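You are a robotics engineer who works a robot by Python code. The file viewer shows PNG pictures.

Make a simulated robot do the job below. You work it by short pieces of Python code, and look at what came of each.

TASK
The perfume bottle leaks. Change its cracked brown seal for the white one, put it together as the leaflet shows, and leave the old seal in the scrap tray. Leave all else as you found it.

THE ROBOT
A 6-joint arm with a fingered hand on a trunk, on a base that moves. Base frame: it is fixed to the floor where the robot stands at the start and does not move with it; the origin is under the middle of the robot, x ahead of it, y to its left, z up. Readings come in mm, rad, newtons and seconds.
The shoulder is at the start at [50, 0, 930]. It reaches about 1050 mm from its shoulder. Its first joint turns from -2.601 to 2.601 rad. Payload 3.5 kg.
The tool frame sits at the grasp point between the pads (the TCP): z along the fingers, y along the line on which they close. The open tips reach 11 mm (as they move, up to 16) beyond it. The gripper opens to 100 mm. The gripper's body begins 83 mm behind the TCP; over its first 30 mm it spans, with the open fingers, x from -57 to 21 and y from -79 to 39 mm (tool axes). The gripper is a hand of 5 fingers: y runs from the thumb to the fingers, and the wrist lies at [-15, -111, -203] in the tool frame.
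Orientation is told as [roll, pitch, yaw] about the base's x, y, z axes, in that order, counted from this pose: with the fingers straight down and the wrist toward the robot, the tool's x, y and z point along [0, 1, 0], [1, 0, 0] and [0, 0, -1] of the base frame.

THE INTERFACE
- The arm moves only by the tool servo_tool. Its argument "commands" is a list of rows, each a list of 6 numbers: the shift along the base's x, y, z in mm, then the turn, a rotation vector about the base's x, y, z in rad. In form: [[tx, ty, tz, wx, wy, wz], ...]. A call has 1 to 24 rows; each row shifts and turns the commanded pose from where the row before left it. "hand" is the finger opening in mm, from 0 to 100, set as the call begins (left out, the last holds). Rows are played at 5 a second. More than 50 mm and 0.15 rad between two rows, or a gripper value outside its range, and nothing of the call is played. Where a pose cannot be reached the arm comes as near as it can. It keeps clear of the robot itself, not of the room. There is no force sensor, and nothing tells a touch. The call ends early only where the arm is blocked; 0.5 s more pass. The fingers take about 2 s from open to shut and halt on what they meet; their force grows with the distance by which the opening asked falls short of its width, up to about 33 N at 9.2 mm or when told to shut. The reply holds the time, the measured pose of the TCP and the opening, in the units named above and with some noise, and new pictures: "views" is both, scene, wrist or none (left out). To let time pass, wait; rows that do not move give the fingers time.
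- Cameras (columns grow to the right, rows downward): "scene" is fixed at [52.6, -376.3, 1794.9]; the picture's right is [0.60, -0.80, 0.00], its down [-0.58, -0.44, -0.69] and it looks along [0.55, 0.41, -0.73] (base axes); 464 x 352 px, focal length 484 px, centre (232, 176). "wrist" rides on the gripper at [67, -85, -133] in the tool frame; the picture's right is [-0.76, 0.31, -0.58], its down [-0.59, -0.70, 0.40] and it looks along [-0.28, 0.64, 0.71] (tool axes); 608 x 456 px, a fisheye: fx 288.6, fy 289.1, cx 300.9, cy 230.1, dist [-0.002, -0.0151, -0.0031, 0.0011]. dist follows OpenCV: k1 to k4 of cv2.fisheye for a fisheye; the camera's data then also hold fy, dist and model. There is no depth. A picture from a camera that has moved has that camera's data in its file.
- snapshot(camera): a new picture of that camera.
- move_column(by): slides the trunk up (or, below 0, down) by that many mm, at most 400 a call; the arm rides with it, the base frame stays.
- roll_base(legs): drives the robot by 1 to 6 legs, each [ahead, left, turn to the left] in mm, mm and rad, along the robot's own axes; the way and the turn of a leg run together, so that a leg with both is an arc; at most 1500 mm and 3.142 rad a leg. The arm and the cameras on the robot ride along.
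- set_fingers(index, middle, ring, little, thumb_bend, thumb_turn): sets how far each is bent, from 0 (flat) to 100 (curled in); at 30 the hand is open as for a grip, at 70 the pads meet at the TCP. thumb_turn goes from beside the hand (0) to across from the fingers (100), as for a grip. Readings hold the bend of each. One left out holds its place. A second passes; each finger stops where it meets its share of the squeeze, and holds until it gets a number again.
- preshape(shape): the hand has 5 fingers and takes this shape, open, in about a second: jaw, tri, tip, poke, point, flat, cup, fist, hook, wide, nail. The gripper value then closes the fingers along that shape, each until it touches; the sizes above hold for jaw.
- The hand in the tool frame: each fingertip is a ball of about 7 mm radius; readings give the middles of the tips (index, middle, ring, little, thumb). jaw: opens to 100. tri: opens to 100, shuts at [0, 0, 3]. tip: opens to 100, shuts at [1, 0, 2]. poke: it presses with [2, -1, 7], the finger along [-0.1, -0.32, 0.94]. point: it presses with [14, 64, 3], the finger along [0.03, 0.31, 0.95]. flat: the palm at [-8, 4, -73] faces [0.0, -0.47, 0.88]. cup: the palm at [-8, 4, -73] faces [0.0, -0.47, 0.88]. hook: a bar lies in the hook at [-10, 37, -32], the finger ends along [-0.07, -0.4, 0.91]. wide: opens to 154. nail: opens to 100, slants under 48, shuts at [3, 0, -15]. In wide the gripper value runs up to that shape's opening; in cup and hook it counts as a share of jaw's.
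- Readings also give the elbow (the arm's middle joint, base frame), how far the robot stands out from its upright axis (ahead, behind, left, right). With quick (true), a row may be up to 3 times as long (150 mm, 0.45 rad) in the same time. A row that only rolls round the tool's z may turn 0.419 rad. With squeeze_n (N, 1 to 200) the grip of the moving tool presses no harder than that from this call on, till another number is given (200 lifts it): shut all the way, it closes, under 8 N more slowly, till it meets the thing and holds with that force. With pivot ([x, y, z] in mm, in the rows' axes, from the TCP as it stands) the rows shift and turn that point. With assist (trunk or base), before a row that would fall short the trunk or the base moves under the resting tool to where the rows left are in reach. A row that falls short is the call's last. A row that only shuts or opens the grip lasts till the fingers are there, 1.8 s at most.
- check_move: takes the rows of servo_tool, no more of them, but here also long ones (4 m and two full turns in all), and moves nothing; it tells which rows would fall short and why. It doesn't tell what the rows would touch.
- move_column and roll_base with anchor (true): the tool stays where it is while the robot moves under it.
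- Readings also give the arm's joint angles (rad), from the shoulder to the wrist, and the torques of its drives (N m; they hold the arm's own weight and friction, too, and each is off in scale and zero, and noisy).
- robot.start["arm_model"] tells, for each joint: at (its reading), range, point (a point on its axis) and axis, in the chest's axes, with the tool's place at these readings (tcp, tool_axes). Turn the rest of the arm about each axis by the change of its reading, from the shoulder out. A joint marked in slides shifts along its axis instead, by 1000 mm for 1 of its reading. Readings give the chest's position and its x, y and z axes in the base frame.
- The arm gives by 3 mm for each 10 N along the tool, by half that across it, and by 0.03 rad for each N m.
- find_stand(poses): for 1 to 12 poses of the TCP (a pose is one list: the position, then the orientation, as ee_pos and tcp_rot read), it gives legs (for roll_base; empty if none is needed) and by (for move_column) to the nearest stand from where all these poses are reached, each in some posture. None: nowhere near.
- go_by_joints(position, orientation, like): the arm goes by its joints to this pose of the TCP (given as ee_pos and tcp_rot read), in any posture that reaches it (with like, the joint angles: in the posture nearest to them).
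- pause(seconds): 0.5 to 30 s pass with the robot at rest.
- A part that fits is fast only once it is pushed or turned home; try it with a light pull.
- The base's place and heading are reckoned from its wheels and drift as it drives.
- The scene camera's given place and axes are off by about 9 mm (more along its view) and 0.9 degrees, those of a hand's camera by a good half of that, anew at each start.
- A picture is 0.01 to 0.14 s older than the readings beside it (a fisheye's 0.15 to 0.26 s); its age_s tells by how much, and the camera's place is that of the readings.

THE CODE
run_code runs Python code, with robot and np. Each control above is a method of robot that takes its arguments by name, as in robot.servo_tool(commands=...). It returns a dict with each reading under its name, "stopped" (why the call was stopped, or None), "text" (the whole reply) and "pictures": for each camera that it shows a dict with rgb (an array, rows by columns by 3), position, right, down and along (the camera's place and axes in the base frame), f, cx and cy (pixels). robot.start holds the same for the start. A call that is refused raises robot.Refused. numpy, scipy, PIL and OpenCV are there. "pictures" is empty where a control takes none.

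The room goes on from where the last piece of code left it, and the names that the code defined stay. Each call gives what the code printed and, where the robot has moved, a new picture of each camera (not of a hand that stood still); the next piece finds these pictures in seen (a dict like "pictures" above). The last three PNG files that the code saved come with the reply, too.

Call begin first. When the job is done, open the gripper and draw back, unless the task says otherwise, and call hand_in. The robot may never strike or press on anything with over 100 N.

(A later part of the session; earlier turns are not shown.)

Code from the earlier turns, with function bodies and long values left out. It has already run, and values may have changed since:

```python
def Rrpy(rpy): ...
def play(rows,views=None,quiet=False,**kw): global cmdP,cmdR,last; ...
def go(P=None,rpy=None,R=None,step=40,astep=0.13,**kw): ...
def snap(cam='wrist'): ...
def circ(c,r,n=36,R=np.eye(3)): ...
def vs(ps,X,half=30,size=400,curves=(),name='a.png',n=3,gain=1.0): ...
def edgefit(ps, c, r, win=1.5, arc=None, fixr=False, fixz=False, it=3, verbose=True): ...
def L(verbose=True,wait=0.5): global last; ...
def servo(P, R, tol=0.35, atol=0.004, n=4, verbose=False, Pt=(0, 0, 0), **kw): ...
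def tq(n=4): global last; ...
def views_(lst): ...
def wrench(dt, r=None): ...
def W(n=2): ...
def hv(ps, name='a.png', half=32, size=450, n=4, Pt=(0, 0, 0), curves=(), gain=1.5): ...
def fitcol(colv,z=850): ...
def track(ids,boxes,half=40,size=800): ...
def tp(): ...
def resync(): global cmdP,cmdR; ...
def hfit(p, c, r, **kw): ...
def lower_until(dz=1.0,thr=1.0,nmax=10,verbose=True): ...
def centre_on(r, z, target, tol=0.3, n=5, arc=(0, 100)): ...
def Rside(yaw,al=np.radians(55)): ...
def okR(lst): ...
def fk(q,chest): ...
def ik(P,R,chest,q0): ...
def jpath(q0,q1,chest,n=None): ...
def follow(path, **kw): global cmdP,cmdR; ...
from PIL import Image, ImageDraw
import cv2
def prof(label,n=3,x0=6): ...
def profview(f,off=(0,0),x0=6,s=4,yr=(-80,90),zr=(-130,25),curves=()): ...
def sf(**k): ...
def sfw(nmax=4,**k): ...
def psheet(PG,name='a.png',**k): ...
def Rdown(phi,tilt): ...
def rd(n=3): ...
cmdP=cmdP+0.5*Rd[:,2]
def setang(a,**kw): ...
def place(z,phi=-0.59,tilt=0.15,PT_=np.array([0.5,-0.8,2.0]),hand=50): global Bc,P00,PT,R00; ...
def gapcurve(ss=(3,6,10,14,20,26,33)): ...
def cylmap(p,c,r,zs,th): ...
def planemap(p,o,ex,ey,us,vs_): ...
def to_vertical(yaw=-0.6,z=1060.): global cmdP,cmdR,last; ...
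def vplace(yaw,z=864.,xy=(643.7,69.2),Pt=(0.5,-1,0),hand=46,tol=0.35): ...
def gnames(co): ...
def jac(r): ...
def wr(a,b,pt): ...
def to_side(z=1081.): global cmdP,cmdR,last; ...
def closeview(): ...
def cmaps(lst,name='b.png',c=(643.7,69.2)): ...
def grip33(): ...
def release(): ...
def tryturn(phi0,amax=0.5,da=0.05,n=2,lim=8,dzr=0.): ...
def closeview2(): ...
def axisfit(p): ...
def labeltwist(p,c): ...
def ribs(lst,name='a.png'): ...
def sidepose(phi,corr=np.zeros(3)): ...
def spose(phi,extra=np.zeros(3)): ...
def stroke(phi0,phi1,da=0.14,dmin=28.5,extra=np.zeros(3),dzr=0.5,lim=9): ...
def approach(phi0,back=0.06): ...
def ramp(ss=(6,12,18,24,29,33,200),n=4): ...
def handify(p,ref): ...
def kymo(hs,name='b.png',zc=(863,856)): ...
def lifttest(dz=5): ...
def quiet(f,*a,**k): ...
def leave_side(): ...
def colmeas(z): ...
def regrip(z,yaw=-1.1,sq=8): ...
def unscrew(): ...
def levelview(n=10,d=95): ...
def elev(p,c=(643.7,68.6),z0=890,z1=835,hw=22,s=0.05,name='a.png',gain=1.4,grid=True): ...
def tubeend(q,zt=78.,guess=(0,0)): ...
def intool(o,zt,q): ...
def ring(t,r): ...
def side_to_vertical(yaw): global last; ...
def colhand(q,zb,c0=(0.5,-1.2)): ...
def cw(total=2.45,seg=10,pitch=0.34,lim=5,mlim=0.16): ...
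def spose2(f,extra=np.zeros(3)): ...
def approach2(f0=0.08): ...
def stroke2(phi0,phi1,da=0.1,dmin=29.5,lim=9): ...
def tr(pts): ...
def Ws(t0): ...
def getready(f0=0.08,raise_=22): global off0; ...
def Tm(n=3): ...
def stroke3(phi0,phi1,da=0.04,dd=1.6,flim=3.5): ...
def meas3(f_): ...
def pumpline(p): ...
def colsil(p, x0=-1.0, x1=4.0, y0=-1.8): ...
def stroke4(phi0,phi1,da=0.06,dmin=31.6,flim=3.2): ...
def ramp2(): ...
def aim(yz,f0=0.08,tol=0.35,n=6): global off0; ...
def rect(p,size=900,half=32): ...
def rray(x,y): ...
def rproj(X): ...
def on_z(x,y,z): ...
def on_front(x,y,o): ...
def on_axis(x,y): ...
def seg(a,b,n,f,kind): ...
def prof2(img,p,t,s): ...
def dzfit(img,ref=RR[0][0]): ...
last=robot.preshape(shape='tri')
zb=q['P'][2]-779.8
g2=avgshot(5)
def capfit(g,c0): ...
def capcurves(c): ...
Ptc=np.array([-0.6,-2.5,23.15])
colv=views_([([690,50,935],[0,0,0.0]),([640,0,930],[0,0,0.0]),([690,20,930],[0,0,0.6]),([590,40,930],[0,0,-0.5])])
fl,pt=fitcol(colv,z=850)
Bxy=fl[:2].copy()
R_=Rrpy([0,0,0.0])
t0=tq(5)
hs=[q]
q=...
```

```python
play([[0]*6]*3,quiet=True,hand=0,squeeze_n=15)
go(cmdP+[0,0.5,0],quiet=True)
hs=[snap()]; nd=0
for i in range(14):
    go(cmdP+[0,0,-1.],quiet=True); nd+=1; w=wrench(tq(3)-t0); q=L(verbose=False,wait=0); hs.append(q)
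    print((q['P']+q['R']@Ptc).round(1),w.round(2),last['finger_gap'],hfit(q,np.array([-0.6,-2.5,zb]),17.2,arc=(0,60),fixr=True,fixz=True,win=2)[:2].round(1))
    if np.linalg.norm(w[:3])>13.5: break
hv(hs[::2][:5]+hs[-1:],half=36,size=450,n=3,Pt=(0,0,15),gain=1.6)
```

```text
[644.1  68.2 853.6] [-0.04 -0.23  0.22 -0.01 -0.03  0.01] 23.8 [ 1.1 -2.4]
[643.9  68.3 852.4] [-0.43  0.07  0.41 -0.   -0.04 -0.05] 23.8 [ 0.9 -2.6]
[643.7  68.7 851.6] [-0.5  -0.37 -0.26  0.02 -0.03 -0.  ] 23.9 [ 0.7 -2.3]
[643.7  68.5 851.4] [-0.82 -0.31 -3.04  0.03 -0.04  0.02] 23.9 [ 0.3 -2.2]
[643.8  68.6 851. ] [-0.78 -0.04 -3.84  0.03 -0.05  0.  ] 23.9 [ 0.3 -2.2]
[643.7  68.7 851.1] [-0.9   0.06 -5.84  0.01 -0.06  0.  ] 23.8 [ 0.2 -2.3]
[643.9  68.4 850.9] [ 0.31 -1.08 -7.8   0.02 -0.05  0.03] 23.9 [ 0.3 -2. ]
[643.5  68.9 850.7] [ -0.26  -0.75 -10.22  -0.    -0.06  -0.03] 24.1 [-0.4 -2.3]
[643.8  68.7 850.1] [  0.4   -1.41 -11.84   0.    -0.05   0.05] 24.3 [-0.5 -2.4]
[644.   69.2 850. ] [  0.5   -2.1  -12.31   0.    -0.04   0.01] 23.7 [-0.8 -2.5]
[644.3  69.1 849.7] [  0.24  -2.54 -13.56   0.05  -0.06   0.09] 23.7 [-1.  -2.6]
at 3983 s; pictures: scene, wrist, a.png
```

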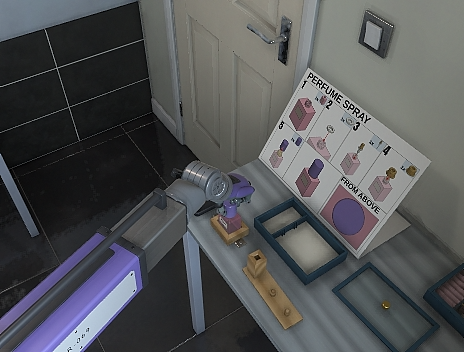

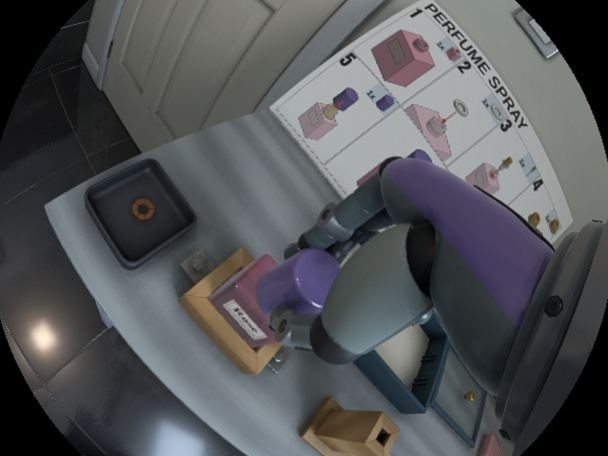

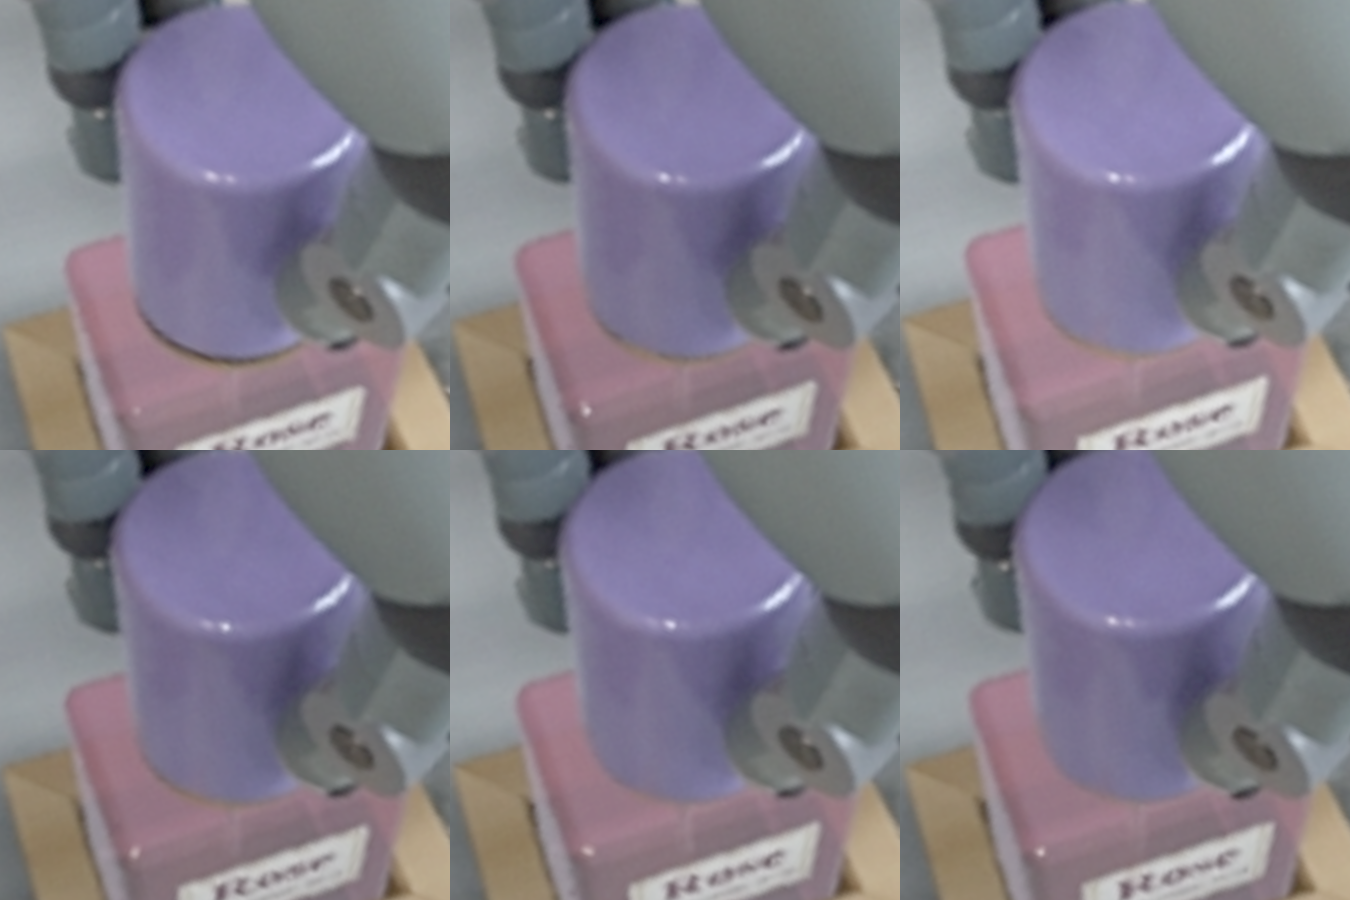

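```python
hs=[snap()]
for i in range(6):
    go(cmdP+[0,0,2.],quiet=True); w=wrench(tq(3)-t0); q=L(verbose=False,wait=0); hs.append(q)
    z_=(q['P']+q['R']@Ptc); print(z_.round(1),w.round(2))
    if z_[2]>854.5 or w[2]>4: break
hv(hs[:1]+hs[-2:],half=45,size=550,n=3,Pt=(0,0,30),gain=1.6)
```

```text
[644.2  69.3 850.3] [  0.46  -1.89 -10.97   0.03  -0.06   0.07]
[644.3  69.3 850.3] [ 0.5  -2.03 -8.7   0.03 -0.05  0.05]
[644.4  69.1 850.8] [ 0.28 -2.04 -3.97  0.05 -0.06  0.06]
[644.3  69.3 851.3] [-0.53 -0.75 -0.67  0.05 -0.06  0.04]
[643.6  69.2 852. ] [-0.4  -0.09  2.21  0.   -0.04  0.01]
[643.8  68.5 853.9] [-0.17 -0.19  1.98  0.01 -0.04 -0.01]
at 3995 s; pictures: scene, wrist, a.png
```

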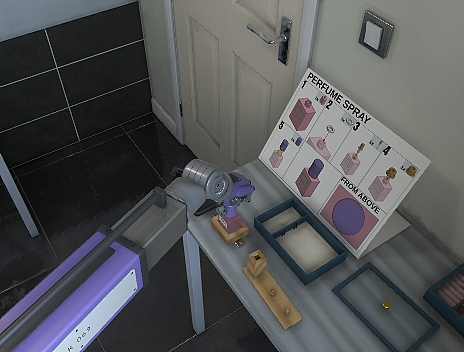

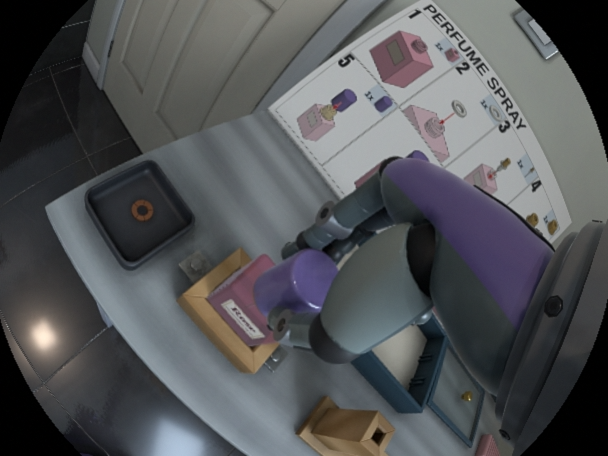

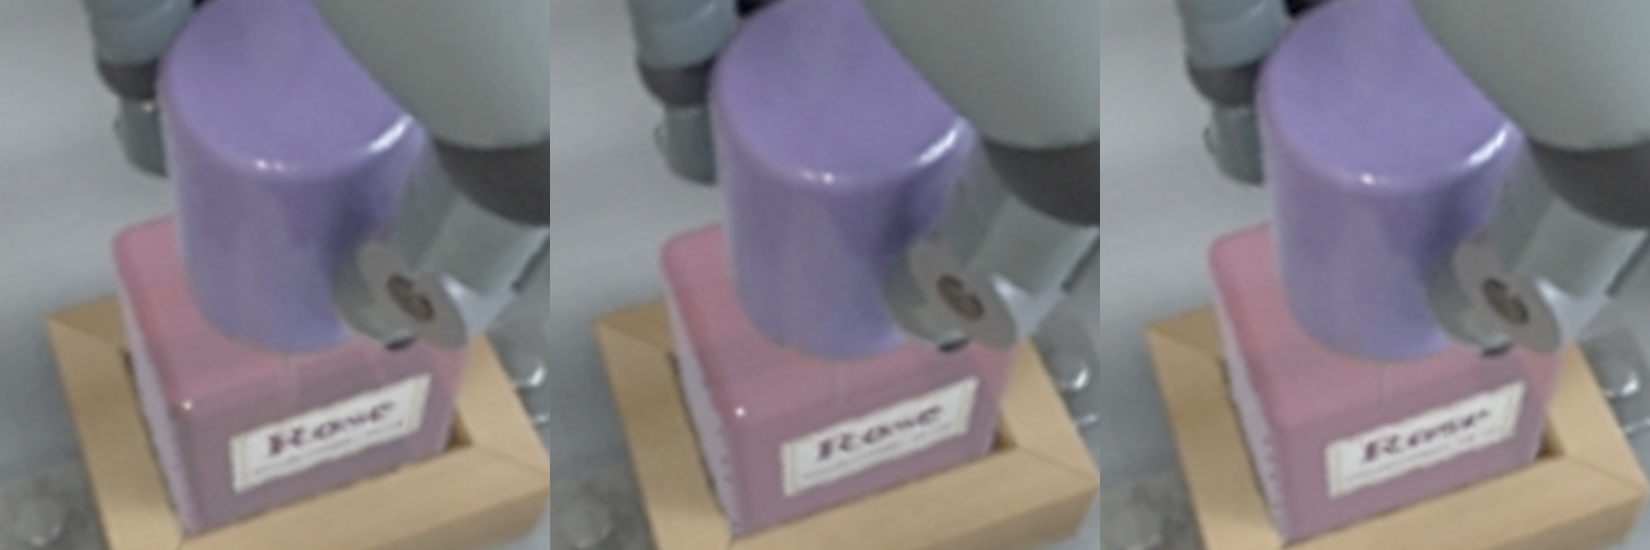

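```python
for i in range(8):
    go(cmdP+[0,0,-1.5],quiet=True); w=wrench(tq(3)-t0); print(w.round(2))
    if w[2]<-7.5: break
for i in range(6):
    go(cmdP+[0,0,1.],quiet=True); w=wrench(tq(3)-t0); print(w.round(2))
    if w[2]>-3: break
play([[0]*6]*3,quiet=True,hand=0,squeeze_n=5)
play([[0]*6]*6,quiet=True,hand=62)
go(cmdP+[0,0,60],quiet=True,step=12)
fv=views_([([600,40,930],[0,0,-0.5]),([630,0,925],[0,0,0.0]),([690,10,925],[0,0,0.6]),([700,60,935],[0,0,0.0])])
cb=edgefit(fv,[*Bxy,850.6],17.2,arc=(0,75),win=2.5,fixr=True); ct=edgefit(fv,[*Bxy,892],16.6,arc=(95,180),win=2.5,fixr=True)
vs(fv,[*Bxy,850],half=55,size=480,n=4,gain=1.4)
```

```text
[ 0.03  0.02  1.92  0.02 -0.04 -0.01]
[-1.01 -0.37  0.43  0.02 -0.03  0.01]
[-1.73 -1.38 -3.47  0.02 -0.06  0.03]
[-1.42 -1.43 -5.3   0.03 -0.08  0.05]
[-1.25 -3.14 -7.12  0.05 -0.06  0.11]
[ 0.27 -2.25 -9.92  0.05 -0.07  0.14]
[-0.34 -1.03 -8.34  0.04 -0.08  0.12]
[-0.69 -0.21 -6.32  0.02 -0.05  0.03]
[-0.82 -0.24 -4.44  0.05 -0.06  0.04]
[-0.96 -0.11 -2.31  0.04 -0.06  0.08]
loc n 584 d [-0.14  0.19  0.23] TCP [599.39  38.8  930.86] rpy(mrad) [  -1.2   -1.9 -497.5] sd [0.13 0.13 0.24]
loc n 583 d [-0.26  0.5  -0.21] TCP [630.26  -0.04 925.79] rpy(mrad) [ 0.7 -2.8  4.3] sd [0.09 0.12 0.19]
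loc n 329 d [ 0.78 -0.27 -0.46] TCP [690.61   8.06 924.79] rpy(mrad) [  2.9  -4.8 605.9] sd [0.1  0.13 0.18]
loc n 377 d [-1.26  0.61 -0.39] TCP [699.42  57.71 934.51] rpy(mrad) [ 4.9 -7.4  3.7] sd [0.14 0.16 0.22]
circle [643.42  68.96 850.28  17.2 ] n 100 mad 0.16
circle [642.89  68.79 894.02  16.6 ] n 116 mad 0.176
at 4028 s; pictures: scene, wrist, a.png
```

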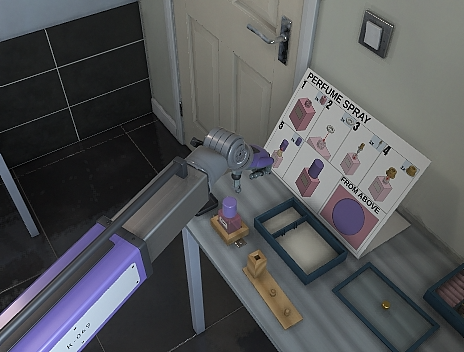

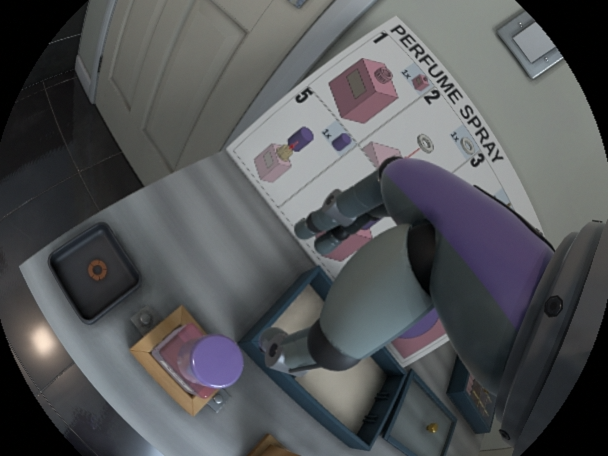

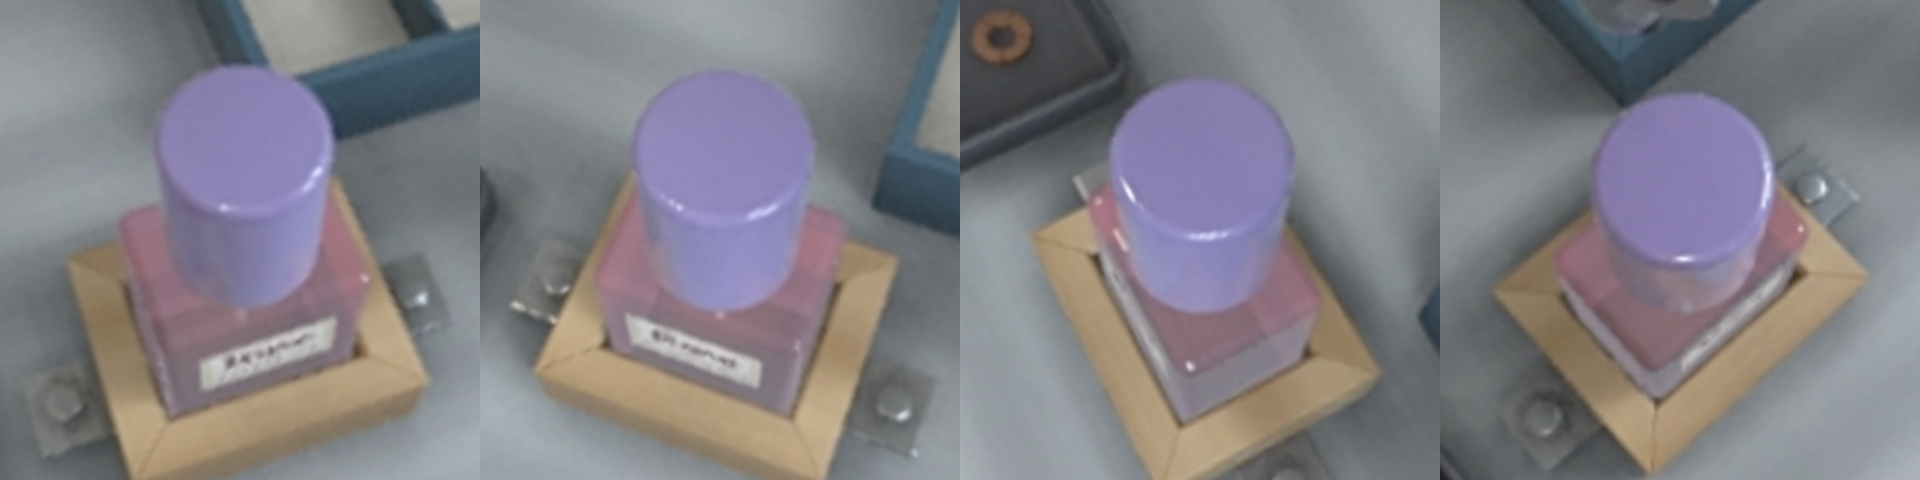

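```python
go([640,40,1060],rpy=[0,0,0],quiet=True,hand=80)
go([480,-60,1120],rpy=[0,0,0],quiet=True)
last=robot.pause(seconds=3)
s1=robot.snapshot(camera='scene')['pictures']['scene']['rgb']; s0=robot.start['pictures']['scene']['rgb']
crop=lambda a: cv2.resize(a[60:352,160:464],None,fx=3,fy=3,interpolation=cv2.INTER_CUBIC)
Image.fromarray(np.hstack([crop(s0),crop(s1)])).save('a.png'); print(last['ee_pos'],last['finger_gap'])
```

```text
[505.0, -45.9, 1114.8] 79.5
at 4034 s; pictures: scene, wrist, a.png
```

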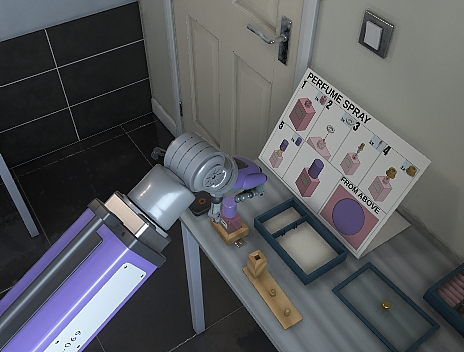

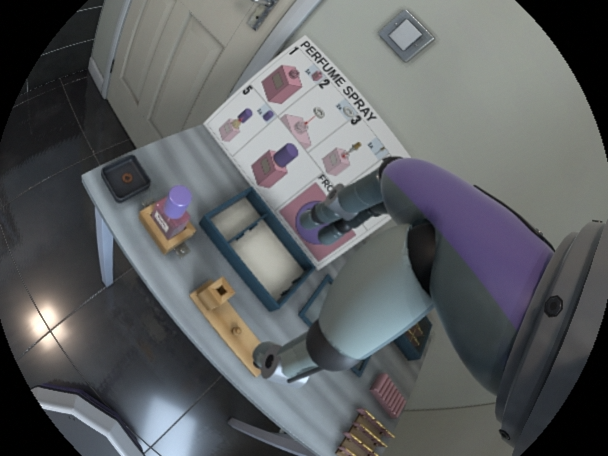

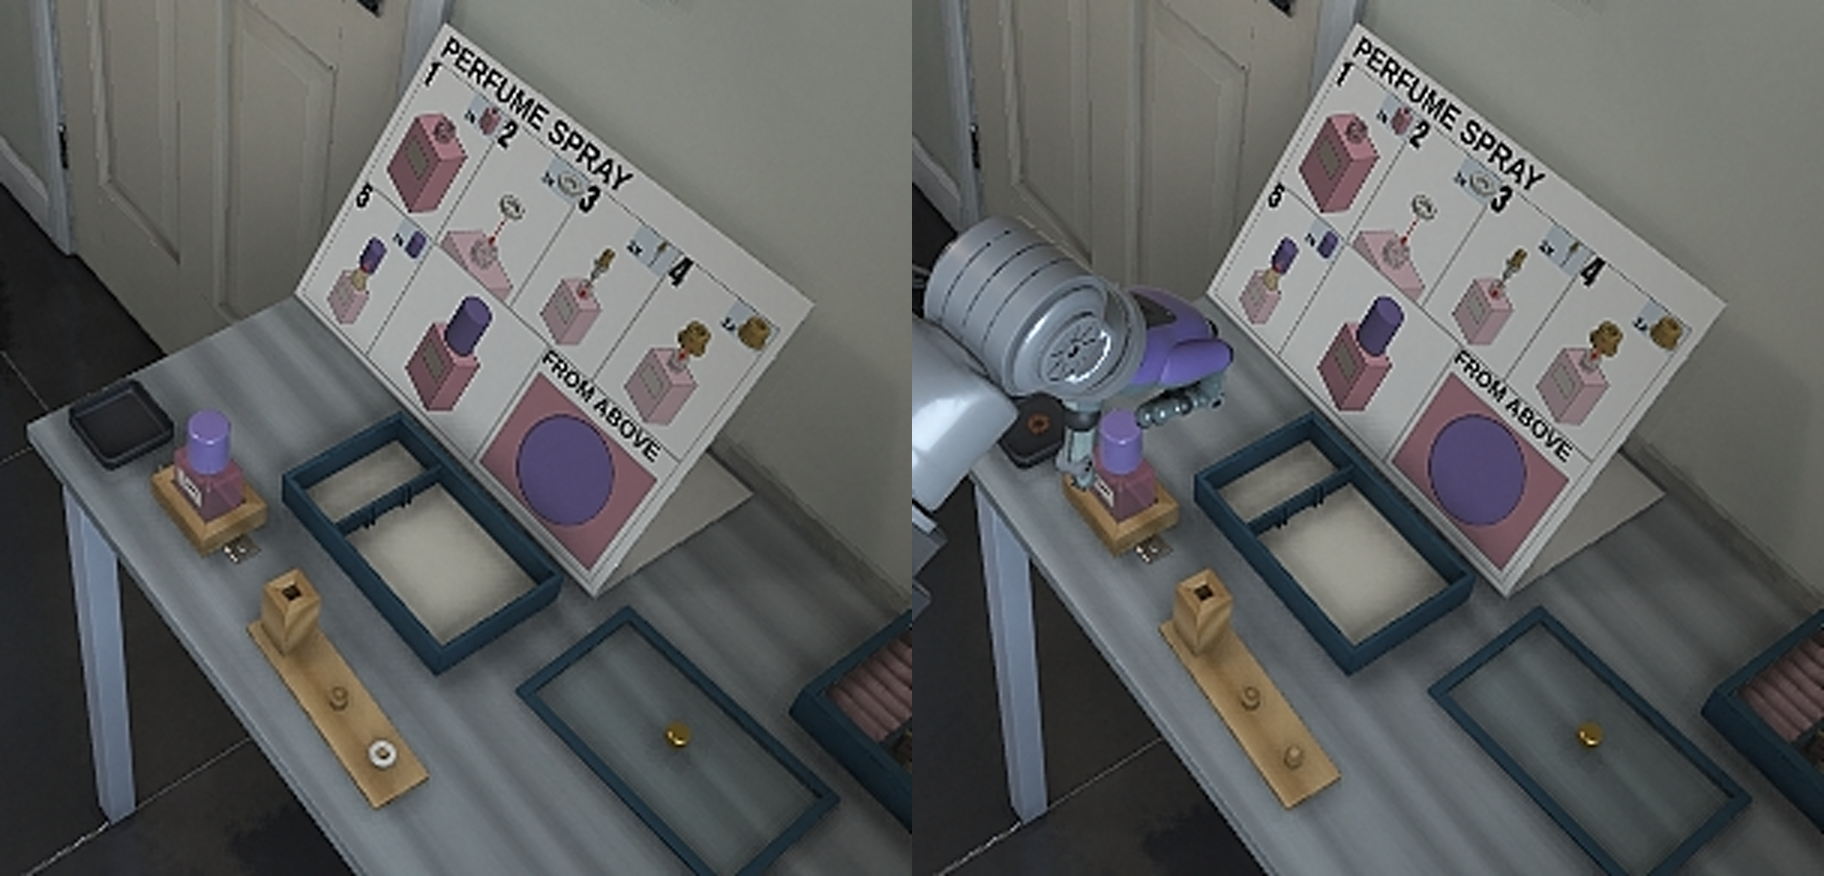

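Request:
hand_in()

```text
Handed in.
```

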